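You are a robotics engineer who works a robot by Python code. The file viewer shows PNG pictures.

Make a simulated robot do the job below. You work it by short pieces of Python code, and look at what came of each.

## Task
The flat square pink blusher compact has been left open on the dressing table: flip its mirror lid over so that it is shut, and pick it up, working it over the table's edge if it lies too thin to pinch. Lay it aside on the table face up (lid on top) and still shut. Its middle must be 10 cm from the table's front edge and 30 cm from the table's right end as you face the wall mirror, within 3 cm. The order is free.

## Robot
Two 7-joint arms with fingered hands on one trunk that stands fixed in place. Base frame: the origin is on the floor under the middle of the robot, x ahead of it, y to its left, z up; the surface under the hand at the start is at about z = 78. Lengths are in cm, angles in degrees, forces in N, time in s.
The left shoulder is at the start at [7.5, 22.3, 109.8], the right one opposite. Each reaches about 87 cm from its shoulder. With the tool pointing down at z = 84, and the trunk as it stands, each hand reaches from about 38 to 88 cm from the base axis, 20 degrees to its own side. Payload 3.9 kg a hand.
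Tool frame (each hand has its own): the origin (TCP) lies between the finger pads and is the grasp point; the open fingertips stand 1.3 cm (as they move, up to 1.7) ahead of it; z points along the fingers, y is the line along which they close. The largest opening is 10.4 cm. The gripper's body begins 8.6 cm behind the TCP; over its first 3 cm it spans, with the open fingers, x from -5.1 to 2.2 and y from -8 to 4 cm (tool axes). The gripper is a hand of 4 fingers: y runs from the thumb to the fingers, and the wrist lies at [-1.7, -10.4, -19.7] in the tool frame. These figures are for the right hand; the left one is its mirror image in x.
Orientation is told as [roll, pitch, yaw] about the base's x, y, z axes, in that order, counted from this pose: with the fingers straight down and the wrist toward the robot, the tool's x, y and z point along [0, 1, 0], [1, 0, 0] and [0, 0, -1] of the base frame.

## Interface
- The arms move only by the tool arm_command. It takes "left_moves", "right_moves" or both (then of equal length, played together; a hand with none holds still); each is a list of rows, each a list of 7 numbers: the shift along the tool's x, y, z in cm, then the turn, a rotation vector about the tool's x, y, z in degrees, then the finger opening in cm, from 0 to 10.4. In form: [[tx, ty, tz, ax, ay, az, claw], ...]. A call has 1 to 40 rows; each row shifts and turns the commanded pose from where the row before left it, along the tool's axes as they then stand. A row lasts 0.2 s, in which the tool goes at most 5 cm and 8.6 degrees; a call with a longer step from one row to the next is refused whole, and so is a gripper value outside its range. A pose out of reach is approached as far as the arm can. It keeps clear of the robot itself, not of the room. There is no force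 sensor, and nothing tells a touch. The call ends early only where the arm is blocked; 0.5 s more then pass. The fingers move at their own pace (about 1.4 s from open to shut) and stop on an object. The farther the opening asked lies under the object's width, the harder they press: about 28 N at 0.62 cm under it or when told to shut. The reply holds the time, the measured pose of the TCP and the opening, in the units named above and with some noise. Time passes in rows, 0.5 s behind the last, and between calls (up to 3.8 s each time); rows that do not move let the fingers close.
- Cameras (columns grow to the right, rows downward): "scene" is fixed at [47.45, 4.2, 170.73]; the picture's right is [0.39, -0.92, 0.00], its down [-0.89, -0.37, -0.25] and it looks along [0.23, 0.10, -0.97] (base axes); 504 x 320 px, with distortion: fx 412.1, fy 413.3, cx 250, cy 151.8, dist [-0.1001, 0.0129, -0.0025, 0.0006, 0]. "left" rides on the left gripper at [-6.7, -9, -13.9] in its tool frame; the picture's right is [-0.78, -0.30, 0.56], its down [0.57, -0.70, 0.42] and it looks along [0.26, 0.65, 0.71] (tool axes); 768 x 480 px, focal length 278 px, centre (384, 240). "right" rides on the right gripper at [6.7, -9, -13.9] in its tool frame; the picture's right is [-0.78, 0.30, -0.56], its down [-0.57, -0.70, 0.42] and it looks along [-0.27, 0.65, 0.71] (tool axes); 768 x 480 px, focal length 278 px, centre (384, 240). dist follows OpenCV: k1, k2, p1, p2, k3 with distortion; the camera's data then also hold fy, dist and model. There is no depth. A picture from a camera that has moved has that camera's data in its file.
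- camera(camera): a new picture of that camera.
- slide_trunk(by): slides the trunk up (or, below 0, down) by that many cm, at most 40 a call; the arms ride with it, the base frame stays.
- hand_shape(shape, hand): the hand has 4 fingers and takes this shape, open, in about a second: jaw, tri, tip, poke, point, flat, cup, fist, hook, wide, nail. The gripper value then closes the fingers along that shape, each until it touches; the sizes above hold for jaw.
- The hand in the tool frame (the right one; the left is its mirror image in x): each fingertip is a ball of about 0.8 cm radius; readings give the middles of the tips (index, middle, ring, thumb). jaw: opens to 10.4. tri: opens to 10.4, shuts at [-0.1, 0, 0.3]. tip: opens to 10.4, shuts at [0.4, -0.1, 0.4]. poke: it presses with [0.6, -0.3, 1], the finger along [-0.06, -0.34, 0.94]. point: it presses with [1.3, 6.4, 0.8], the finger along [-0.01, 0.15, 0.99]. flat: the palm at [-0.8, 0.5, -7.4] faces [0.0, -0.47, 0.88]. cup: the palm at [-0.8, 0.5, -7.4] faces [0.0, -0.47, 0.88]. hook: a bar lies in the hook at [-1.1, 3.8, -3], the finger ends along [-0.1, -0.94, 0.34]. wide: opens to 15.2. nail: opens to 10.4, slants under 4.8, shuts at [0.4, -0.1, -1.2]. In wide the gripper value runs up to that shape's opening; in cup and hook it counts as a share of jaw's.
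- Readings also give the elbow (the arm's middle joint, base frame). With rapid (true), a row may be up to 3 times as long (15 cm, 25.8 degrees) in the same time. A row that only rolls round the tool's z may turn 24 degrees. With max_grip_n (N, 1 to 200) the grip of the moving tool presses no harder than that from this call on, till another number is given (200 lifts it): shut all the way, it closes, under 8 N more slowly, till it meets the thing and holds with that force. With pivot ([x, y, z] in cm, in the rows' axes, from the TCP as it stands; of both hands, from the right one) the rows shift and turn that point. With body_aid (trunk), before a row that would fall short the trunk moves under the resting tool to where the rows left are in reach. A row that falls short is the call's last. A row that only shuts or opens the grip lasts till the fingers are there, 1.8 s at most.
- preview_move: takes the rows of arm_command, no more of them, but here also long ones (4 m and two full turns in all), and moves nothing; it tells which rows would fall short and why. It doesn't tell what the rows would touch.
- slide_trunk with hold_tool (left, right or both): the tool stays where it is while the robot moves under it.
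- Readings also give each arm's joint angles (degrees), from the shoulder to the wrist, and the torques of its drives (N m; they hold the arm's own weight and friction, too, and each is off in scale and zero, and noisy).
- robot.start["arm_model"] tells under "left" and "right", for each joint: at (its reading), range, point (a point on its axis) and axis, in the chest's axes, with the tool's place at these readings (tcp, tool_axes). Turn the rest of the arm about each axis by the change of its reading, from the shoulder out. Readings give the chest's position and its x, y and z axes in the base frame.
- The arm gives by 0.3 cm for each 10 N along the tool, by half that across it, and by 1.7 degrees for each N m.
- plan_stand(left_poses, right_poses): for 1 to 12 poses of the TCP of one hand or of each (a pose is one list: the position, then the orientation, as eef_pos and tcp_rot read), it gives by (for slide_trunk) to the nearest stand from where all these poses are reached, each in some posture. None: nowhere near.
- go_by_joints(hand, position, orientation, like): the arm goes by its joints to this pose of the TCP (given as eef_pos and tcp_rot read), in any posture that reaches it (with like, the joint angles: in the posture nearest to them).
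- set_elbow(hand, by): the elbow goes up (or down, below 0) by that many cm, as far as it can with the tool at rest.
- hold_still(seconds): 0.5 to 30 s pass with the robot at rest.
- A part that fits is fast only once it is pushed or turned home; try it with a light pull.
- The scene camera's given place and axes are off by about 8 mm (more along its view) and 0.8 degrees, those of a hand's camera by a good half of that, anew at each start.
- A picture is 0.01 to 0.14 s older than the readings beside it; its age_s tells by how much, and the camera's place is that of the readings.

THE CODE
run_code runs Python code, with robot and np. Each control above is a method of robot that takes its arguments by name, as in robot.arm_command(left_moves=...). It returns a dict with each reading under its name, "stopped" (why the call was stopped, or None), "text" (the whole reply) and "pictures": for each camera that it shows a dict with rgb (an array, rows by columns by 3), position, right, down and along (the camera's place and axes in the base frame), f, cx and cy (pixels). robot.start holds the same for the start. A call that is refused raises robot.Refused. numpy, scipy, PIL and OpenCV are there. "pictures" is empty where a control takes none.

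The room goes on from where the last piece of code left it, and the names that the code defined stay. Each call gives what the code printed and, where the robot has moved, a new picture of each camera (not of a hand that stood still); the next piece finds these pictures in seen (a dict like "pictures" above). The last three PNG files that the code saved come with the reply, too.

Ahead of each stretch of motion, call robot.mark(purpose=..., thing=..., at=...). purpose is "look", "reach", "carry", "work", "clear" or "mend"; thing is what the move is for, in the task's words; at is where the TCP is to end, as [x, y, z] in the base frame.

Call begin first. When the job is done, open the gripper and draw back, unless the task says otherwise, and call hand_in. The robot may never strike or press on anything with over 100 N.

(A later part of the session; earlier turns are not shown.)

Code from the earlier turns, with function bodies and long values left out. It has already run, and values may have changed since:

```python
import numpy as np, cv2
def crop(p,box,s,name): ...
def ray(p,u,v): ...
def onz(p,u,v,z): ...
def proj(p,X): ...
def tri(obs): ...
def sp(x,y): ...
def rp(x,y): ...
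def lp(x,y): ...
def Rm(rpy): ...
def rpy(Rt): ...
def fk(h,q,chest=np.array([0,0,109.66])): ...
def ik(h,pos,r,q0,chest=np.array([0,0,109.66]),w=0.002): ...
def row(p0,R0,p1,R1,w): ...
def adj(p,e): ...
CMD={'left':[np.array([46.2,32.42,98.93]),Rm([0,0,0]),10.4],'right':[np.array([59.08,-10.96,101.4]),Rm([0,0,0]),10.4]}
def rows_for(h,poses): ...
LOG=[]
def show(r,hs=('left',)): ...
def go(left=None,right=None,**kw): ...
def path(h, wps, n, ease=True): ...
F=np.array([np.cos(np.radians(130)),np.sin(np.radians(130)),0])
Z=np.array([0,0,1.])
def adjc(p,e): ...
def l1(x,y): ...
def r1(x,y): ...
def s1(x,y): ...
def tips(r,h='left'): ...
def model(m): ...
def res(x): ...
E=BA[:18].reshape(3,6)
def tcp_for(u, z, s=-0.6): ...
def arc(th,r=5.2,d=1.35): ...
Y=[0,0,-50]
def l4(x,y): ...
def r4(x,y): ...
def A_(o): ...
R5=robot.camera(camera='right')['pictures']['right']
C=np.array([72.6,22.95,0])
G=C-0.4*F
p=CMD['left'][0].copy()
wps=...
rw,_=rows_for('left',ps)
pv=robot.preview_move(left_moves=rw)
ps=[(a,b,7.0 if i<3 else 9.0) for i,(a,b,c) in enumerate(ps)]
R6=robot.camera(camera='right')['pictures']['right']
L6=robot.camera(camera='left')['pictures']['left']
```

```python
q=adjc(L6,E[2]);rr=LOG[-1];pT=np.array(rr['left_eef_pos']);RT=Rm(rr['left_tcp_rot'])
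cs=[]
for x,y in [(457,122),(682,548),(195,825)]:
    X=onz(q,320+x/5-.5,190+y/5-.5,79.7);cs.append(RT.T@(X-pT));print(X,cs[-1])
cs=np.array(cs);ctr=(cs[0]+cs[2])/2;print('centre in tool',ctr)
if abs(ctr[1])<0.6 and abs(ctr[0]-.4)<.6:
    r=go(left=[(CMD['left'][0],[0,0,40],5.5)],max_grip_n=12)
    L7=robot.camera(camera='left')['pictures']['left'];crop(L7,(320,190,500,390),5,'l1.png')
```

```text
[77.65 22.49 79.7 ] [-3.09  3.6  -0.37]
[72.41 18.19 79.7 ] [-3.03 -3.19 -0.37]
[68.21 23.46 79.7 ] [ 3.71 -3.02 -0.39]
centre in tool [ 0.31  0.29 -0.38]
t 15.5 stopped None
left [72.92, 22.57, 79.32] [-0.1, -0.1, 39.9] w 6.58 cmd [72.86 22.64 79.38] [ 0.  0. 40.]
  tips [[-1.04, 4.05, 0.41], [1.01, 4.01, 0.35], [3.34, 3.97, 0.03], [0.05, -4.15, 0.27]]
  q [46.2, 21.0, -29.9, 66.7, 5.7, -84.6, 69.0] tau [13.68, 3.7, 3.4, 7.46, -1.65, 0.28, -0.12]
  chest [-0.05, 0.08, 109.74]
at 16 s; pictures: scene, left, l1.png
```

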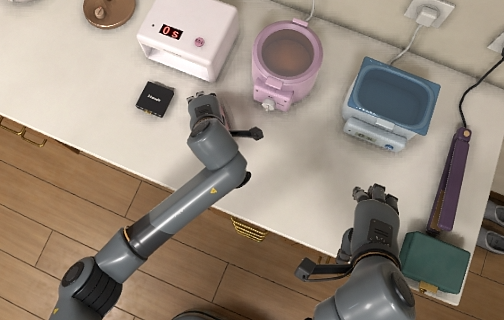

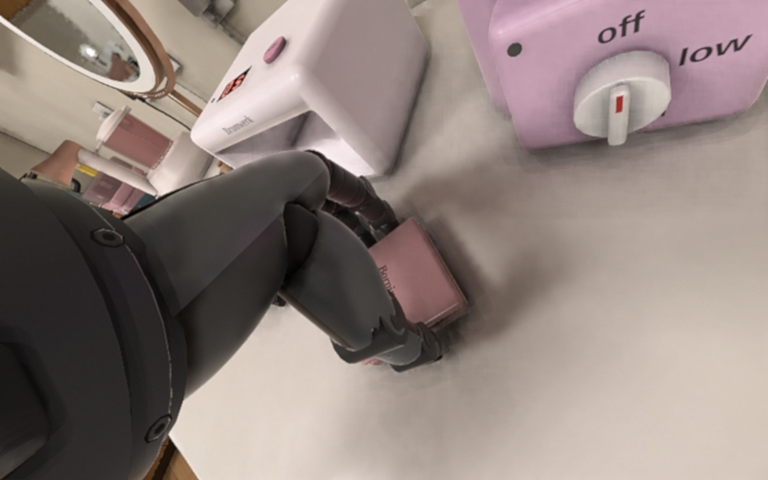

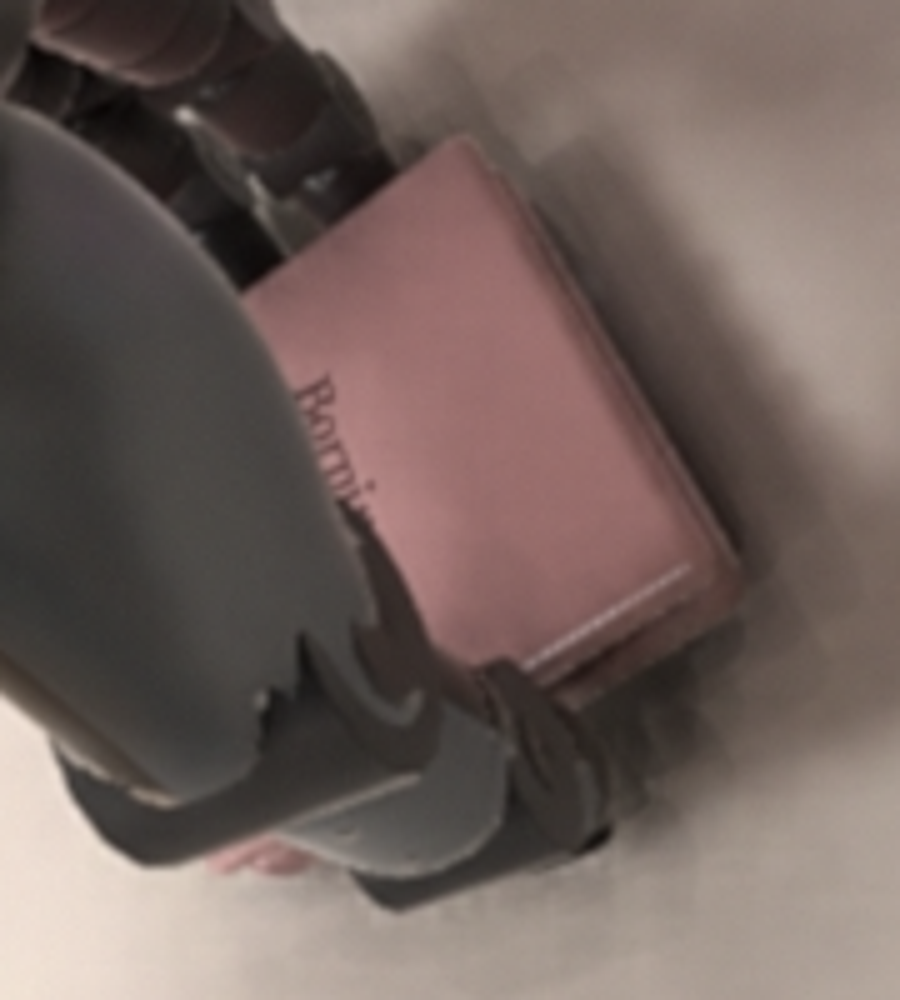

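```python
p=CMD['left'][0].copy()
pl=path('left',[(p+np.array([-.1,-.1,2.5]),[0,0,40],5.5),(p+np.array([-1.2,-1.5,6]),[0,0,37],5.5)],9)
pl=[(a,b,5.5) for a,b,c in pl]
pr=path('right',[([54,-35,102],[0,0,0],10.4)],9)
a,_=rows_for('left',pl);b,_=rows_for('right',pr)
pv=robot.preview_move(left_moves=a,right_moves=b);print(pv['text'])
if 'every row is in reach' in pv['text']:
    robot.mark(purpose='carry',thing='pink blusher compact',at=[65.0,-12.8,79.4])
    r=go(left=pl,right=pr)
    L8=robot.camera(camera='left')['pictures']['left'];crop(L8,(320,190,500,390),5,'l1.png')
```

```text
every row is in reach
left fingertips at the last pose, as now bent (base frame): [[75.5, 22.7, 85.0], [74.3, 24.4, 85.0], [72.9, 26.2, 85.4], [68.4, 18.6, 85.1]]
right fingertips at the last pose, as now bent (base frame): [[59.9, -33.8, 101.8], [60.0, -36.1, 101.7], [59.9, -38.5, 102.1], [48.0, -35.0, 102.0]]
t 17.8 stopped None
left [71.73, 21.19, 85.51] [-0.3, 0.2, 36.9] w 6.39 cmd [71.66 21.14 85.38] [ 0.  0. 37.]
  tips [[-0.98, 3.93, 0.45], [1.07, 3.84, 0.36], [3.31, 3.98, 0.05], [-0.1, -4.2, 0.3]]
  q [47.8, 23.0, -28.3, 75.5, 8.3, -92.4, 65.3] tau [13.47, 3.97, 3.76, 7.12, -1.64, 0.33, -0.14]
right [54.07, -35.05, 102.22] [0.1, -0.1, 0.1] w 10.37 cmd [ 54. -35. 102.] [0. 0. 0.]
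  tips [[1.18, 5.91, 0.33], [-1.11, 6.02, 0.37], [-3.51, 5.98, 0.08], [-0.02, -5.99, 0.1]]
  q [21.2, 71.1, 4.2, 122.7, 65.3, -90.4, 34.9] tau [9.66, 8.49, 7.3, 1.53, -1.78, 0.99, 0.11]
  chest [-0.05, 0.09, 109.79]
at 18 s; pictures: scene, right, left, l1.png
```

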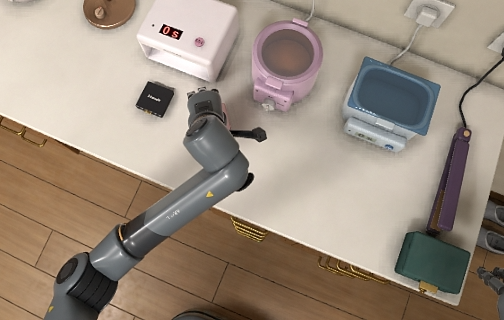

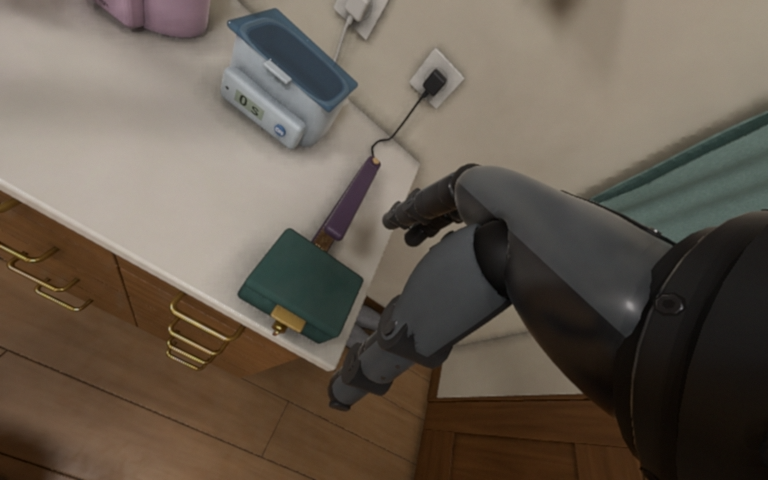

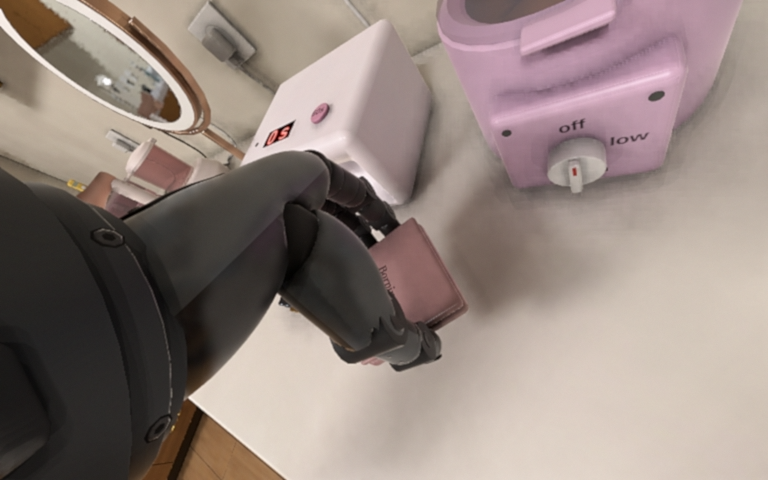

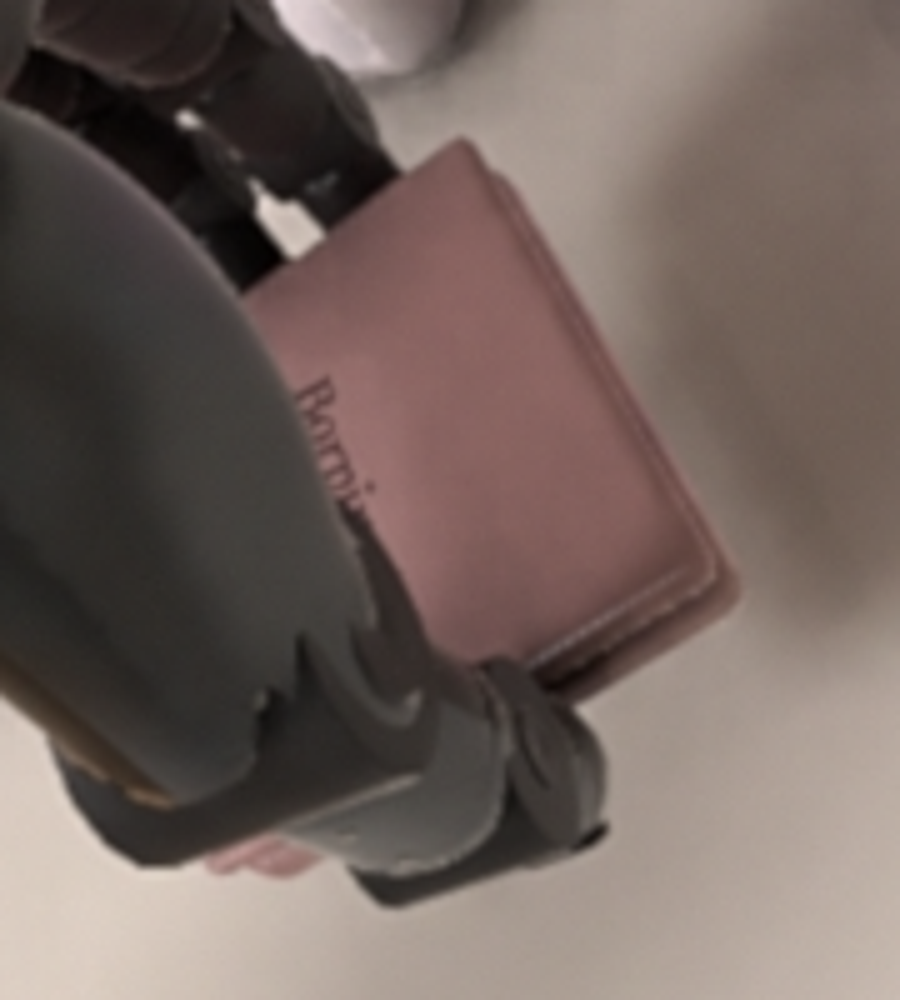

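```python
R8=seen['right'];S8=seen['scene']
crop(R8,(270,270,390,390),7,'r1.png')
for nm,q in (('raw',R8),('adj',adjc(R8,E[1]))):
    print(nm,[onz(q,u,v,78.1) for u,v in [(331,370),(0,186),(150,273),(366,293),(419,165)]])
for nm,q in (('raw',S8),('adj',adjc(S8,E[0]))):
    print(nm,[onz(q,u,v,78.1) for u,v in [(457.6,305),(333,256),(503,128)]])
```

```text
raw [array([ 54.66, -42.65,  78.1 ]), array([54.91, -3.47, 78.1 ]), array([ 54.49, -18.47,  78.1 ]), array([ 67.44, -43.07,  78.1 ]), array([107.42, -43.08,  78.1 ])]
adj [array([ 54.55, -43.15,  78.1 ]), array([54.58, -3.91, 78.1 ]), array([ 54.24, -18.88,  78.1 ]), array([ 67.41, -43.52,  78.1 ]), array([107.71, -43.4 ,  78.1 ])]
raw [array([ 55.18, -42.09,  78.1 ]), array([ 54.89, -12.51,  78.1 ]), array([ 99.07, -41.39,  78.1 ])]
adj [array([ 55.11, -43.42,  78.1 ]), array([ 54.9 , -13.79,  78.1 ]), array([ 98.95, -42.84,  78.1 ])]
at 18 s; pictures: r1.png
```

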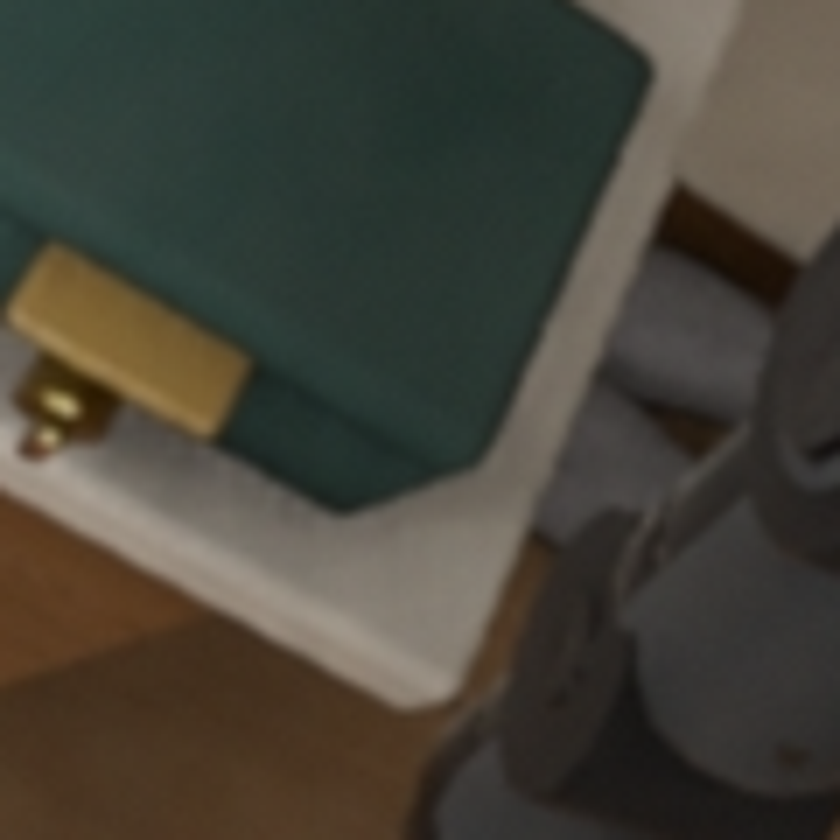

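```python
T=np.array([65.0,-13.5,79.3])
ps=path('left',[([68.3,6,87],[0,0,20],5.5),([65.4,-10.5,85],[0,0,2.5],5.5),(T+Z*2.2,[0,0,0],5.5),(T+Z*.7,[0,0,0],5.5)],17)
ps=[(a,b,5.5) for a,b,c in ps]+[(T+Z*.3,[0,0,0],5.5),(T,[0,0,0],5.5)]
a,_=rows_for('left',ps);print(np.array([np.r_[x,y[2]] for x,y,c in ps]))
pv=robot.preview_move(left_moves=a);print(pv['text'])
if 'every row is in reach' in pv['text']:
    robot.mark(purpose='carry',thing='pink blusher compact',at=[float(v) for v in T])
    r=go(left=ps)
    L9=robot.camera(camera='left')['pictures']['left'];crop(L9,(320,190,500,390),5,'l1.png')
    R9=robot.camera(camera='right')['pictures']['right'];crop(R9,(60,60,280,260),5,'r1.png')
```

```text
[[ 71.58  20.83  85.45  36.64]
 [ 71.35  19.9   85.64  35.57]
 [ 70.99  18.38  85.93  33.82]
 [ 70.51  16.32  86.26  31.48]
 [ 69.94  13.79  86.58  28.63]
 [ 69.3   10.87  86.84  25.37]
 [ 68.63   7.67  86.98  21.83]
 [ 67.96   4.24  86.98  18.07]
 [ 67.27   0.58  86.81  14.03]
 [ 66.62  -3.05  86.46  10.06]
 [ 66.05  -6.35  85.98   6.56]
 [ 65.61  -9.08  85.4    3.82]
 [ 65.3  -11.23  84.64   1.86]
 [ 65.06 -13.    82.9    0.4 ]
 [ 65.   -13.5   81.38   0.  ]
 [ 65.   -13.5   80.36   0.  ]
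 [ 65.   -13.5   80.     0.  ]
 [ 65.   -13.5   79.6    0.  ]
 [ 65.   -13.5   79.3    0.  ]]
every row is in reach
left fingertips at the last pose, as now bent (base frame): [[69.0, -14.5, 79.0], [69.0, -12.4, 79.0], [69.0, -10.2, 79.4], [60.9, -13.6, 79.1]]
t 22.0 stopped None
left [65.17, -13.62, 79.4] [-0.2, 0.2, 0.3] w 6.51 cmd [ 65.  -13.5  79.3] [0. 0. 0.]
  tips [[-0.98, 3.93, 0.45], [1.07, 3.84, 0.36], [3.31, 3.98, 0.05], [-0.05, -4.18, 0.25]]
  q [62.0, 2.5, -60.3, 63.3, 20.8, -76.1, 69.8] tau [12.37, 0.6, 4.37, 6.02, -1.71, 0.3, -0.12]
  chest [-0.06, -0.02, 109.86]
at 22 s; pictures: scene, left, l1.png, r1.png
```

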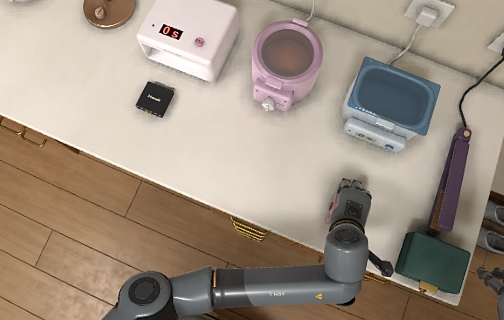

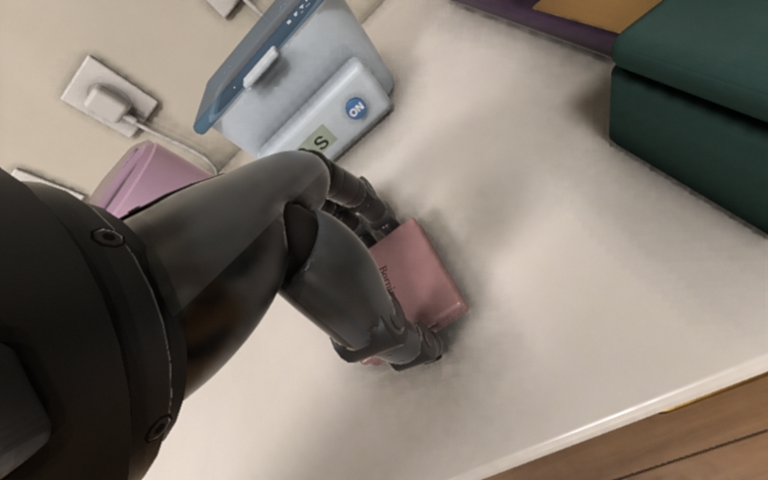

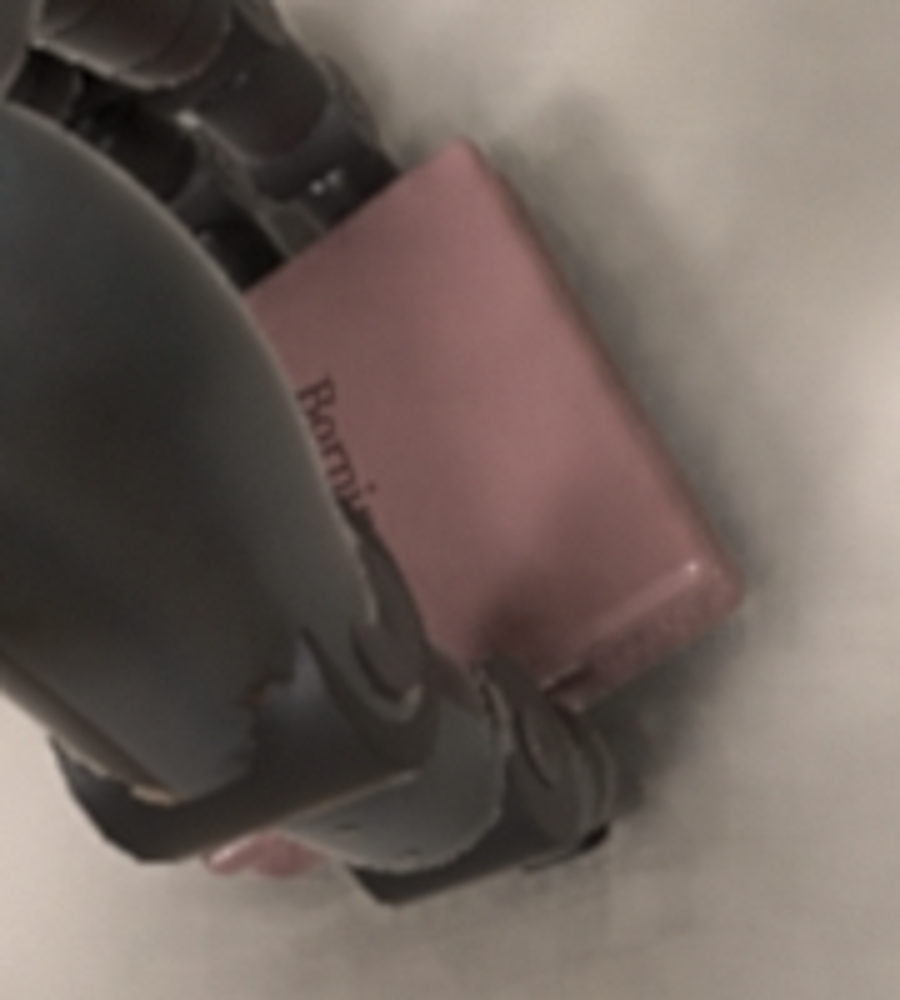

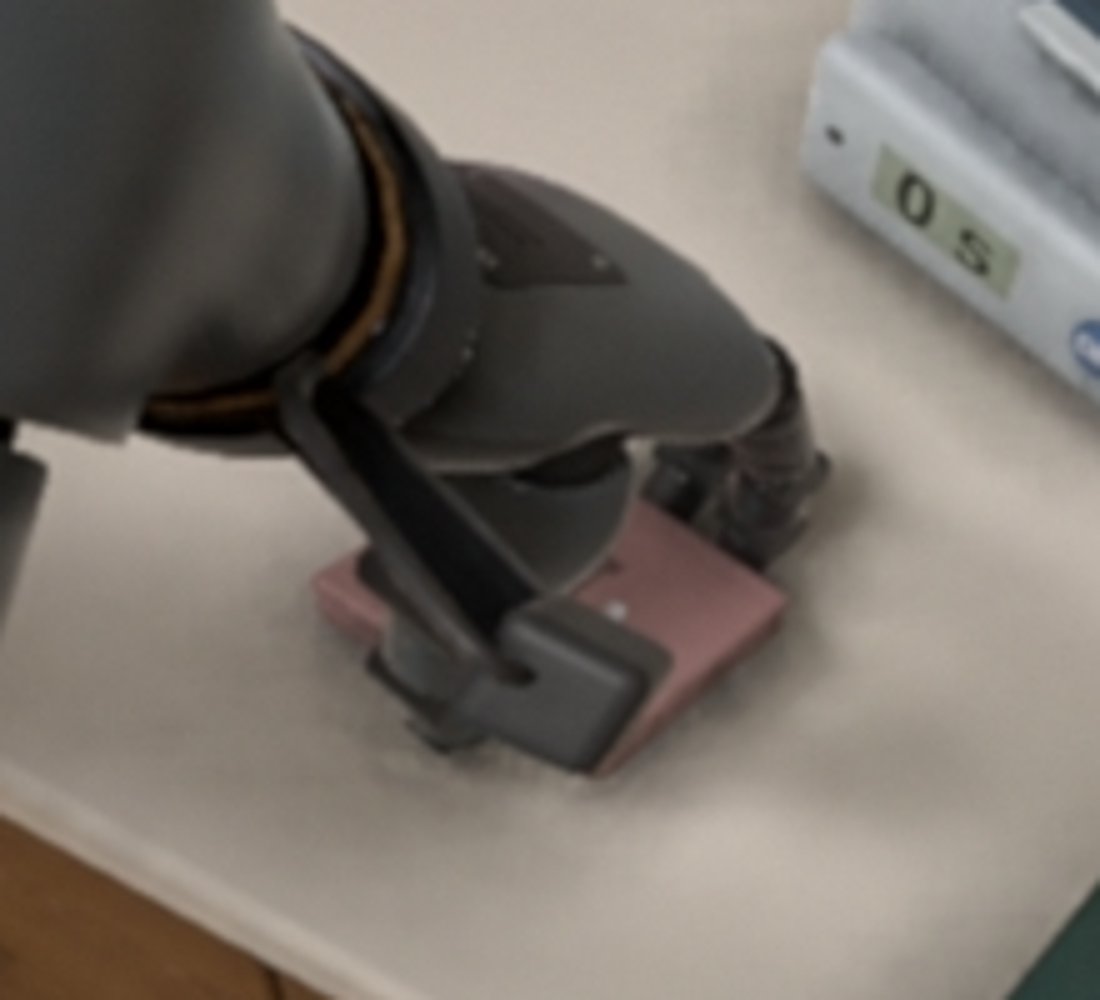

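```python
endp=[57,6,97]
robot.mark(purpose='clear',thing='pink blusher compact',at=endp)
ps=[(T,[0,0,0],9.2)]+[(a,b,9.2) for a,b,c in path('left',[(T+Z*4.5,[0,0,0],9.2),([62.5,-8,91],[0,0,0],9.2),(endp,[0,0,0],9.2)],12)]
a,_=rows_for('left',ps)
pv=robot.preview_move(left_moves=a);print(pv['text'])
if 'every row is in reach' in pv['text']:
    r=go(left=ps)
    R10=robot.camera(camera='right')['pictures']['right'];crop(R10,(105,135,235,235),8,'r1.png')
    S10=robot.camera(camera='scene')['pictures']['scene'];crop(S10,(305,175,385,245),10,'s1.png')
```

```text
every row is in reach
left fingertips at the last pose, as now bent (base frame): [[61.0, 5.0, 96.7], [61.0, 7.1, 96.7], [61.0, 9.3, 97.1], [52.9, 6.0, 96.8]]
t 26.0 stopped None
left [57.02, 5.92, 96.98] [0.0, 0.0, -0.2] w 9.26 cmd [57.  6. 97.] [0. 0. 0.]
  tips [[-1.24, 5.44, 0.43], [1.1, 5.38, 0.34], [3.33, 5.46, -0.02], [-0.02, -5.54, 0.28]]
  q [52.5, 36.1, -39.3, 117.9, 35.5, -104.3, 62.3] tau [10.75, 2.83, 5.35, 3.59, -1.29, 0.21, -0.18]
  chest [-0.06, 0.11, 109.76]
at 26 s; pictures: scene, left, r1.png, s1.png
```

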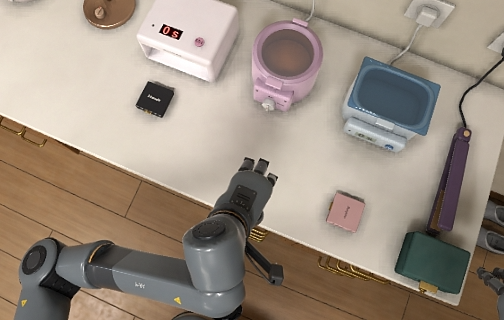

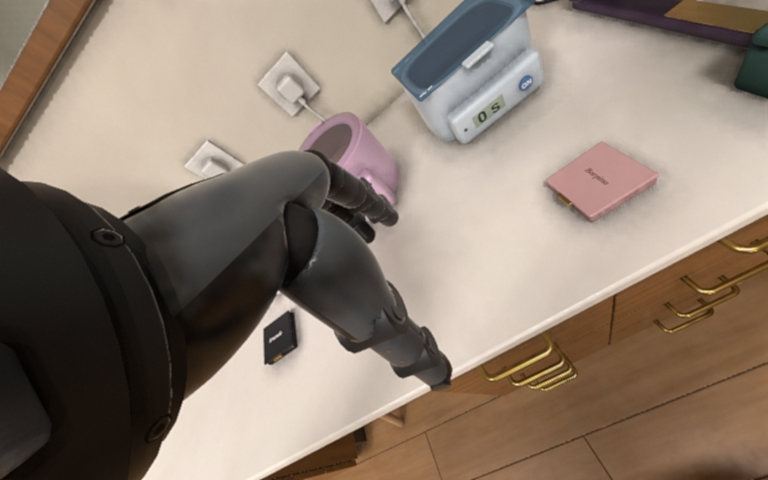

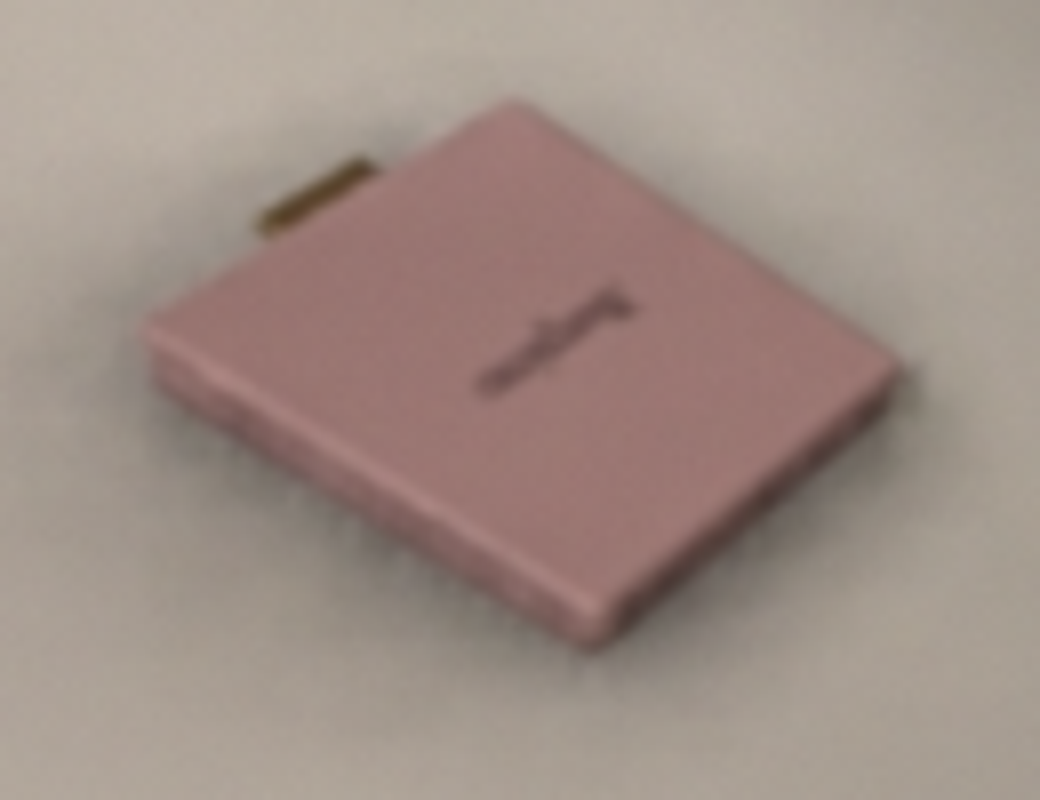

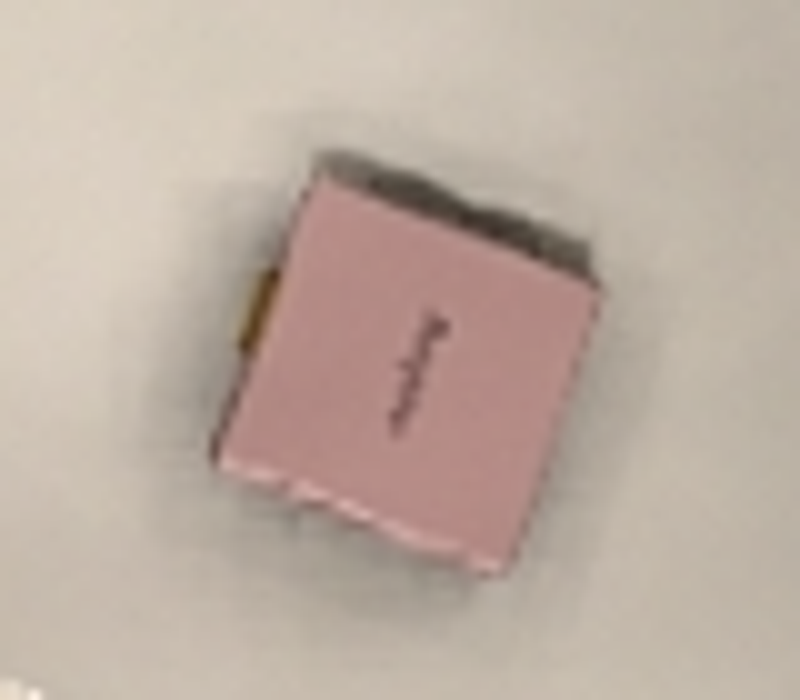

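```python
q=adjc(R10,E[1]);c=np.mean([onz(q,105+x/8-.5,135+y/8-.5,79.6) for x,y in [(513,98),(903,365),(595,612),(143,333)]],0)
print('right cam',c,'front',c[0]-54.8,'right end',c[1]+43.4)
q=adjc(S10,E[0]);c=np.mean([onz(q,305+x/10-.5,175+y/10-.5,79.6) for x,y in [(320,172),(602,285),(505,575),(215,462)]],0)
print('scene',c,'front',c[0]-54.95,'right end',c[1]+43.3)
crop(seen['left'],(530,130,670,235),7,'l1.png')
```

```text
right cam [ 64.97 -13.03  79.6 ] front 10.166648573974868 right end 30.3661760730331
scene [ 64.82 -12.81  79.6 ] front 9.867230295327772 right end 30.488816070275256
at 26 s; pictures: l1.png
```

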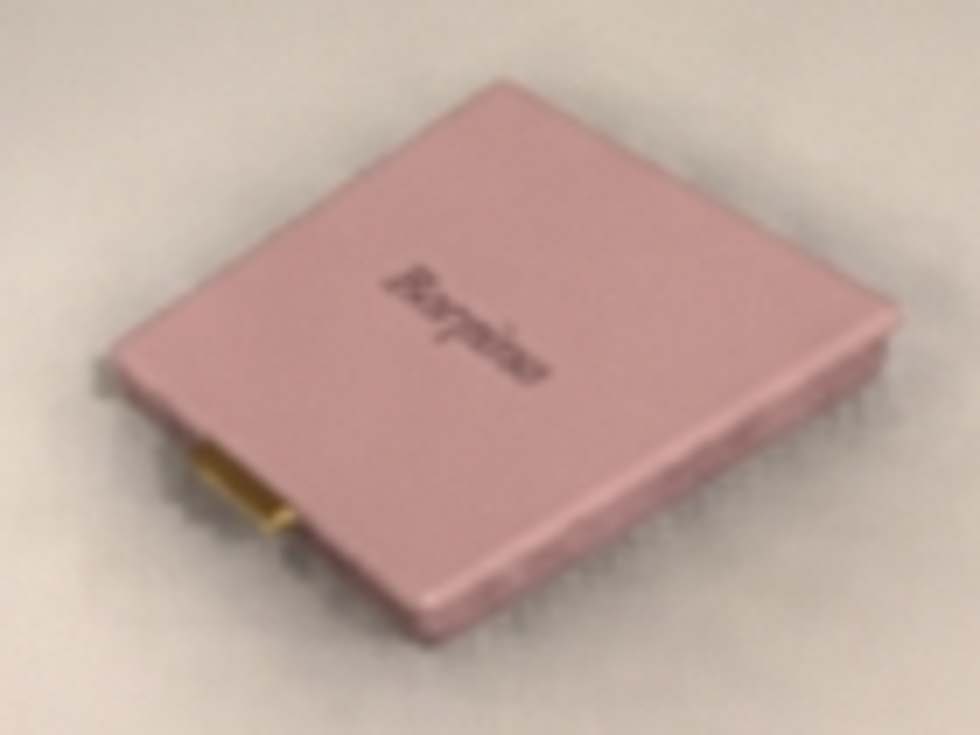

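Request:
hand_in()

```text
Handed in.
```

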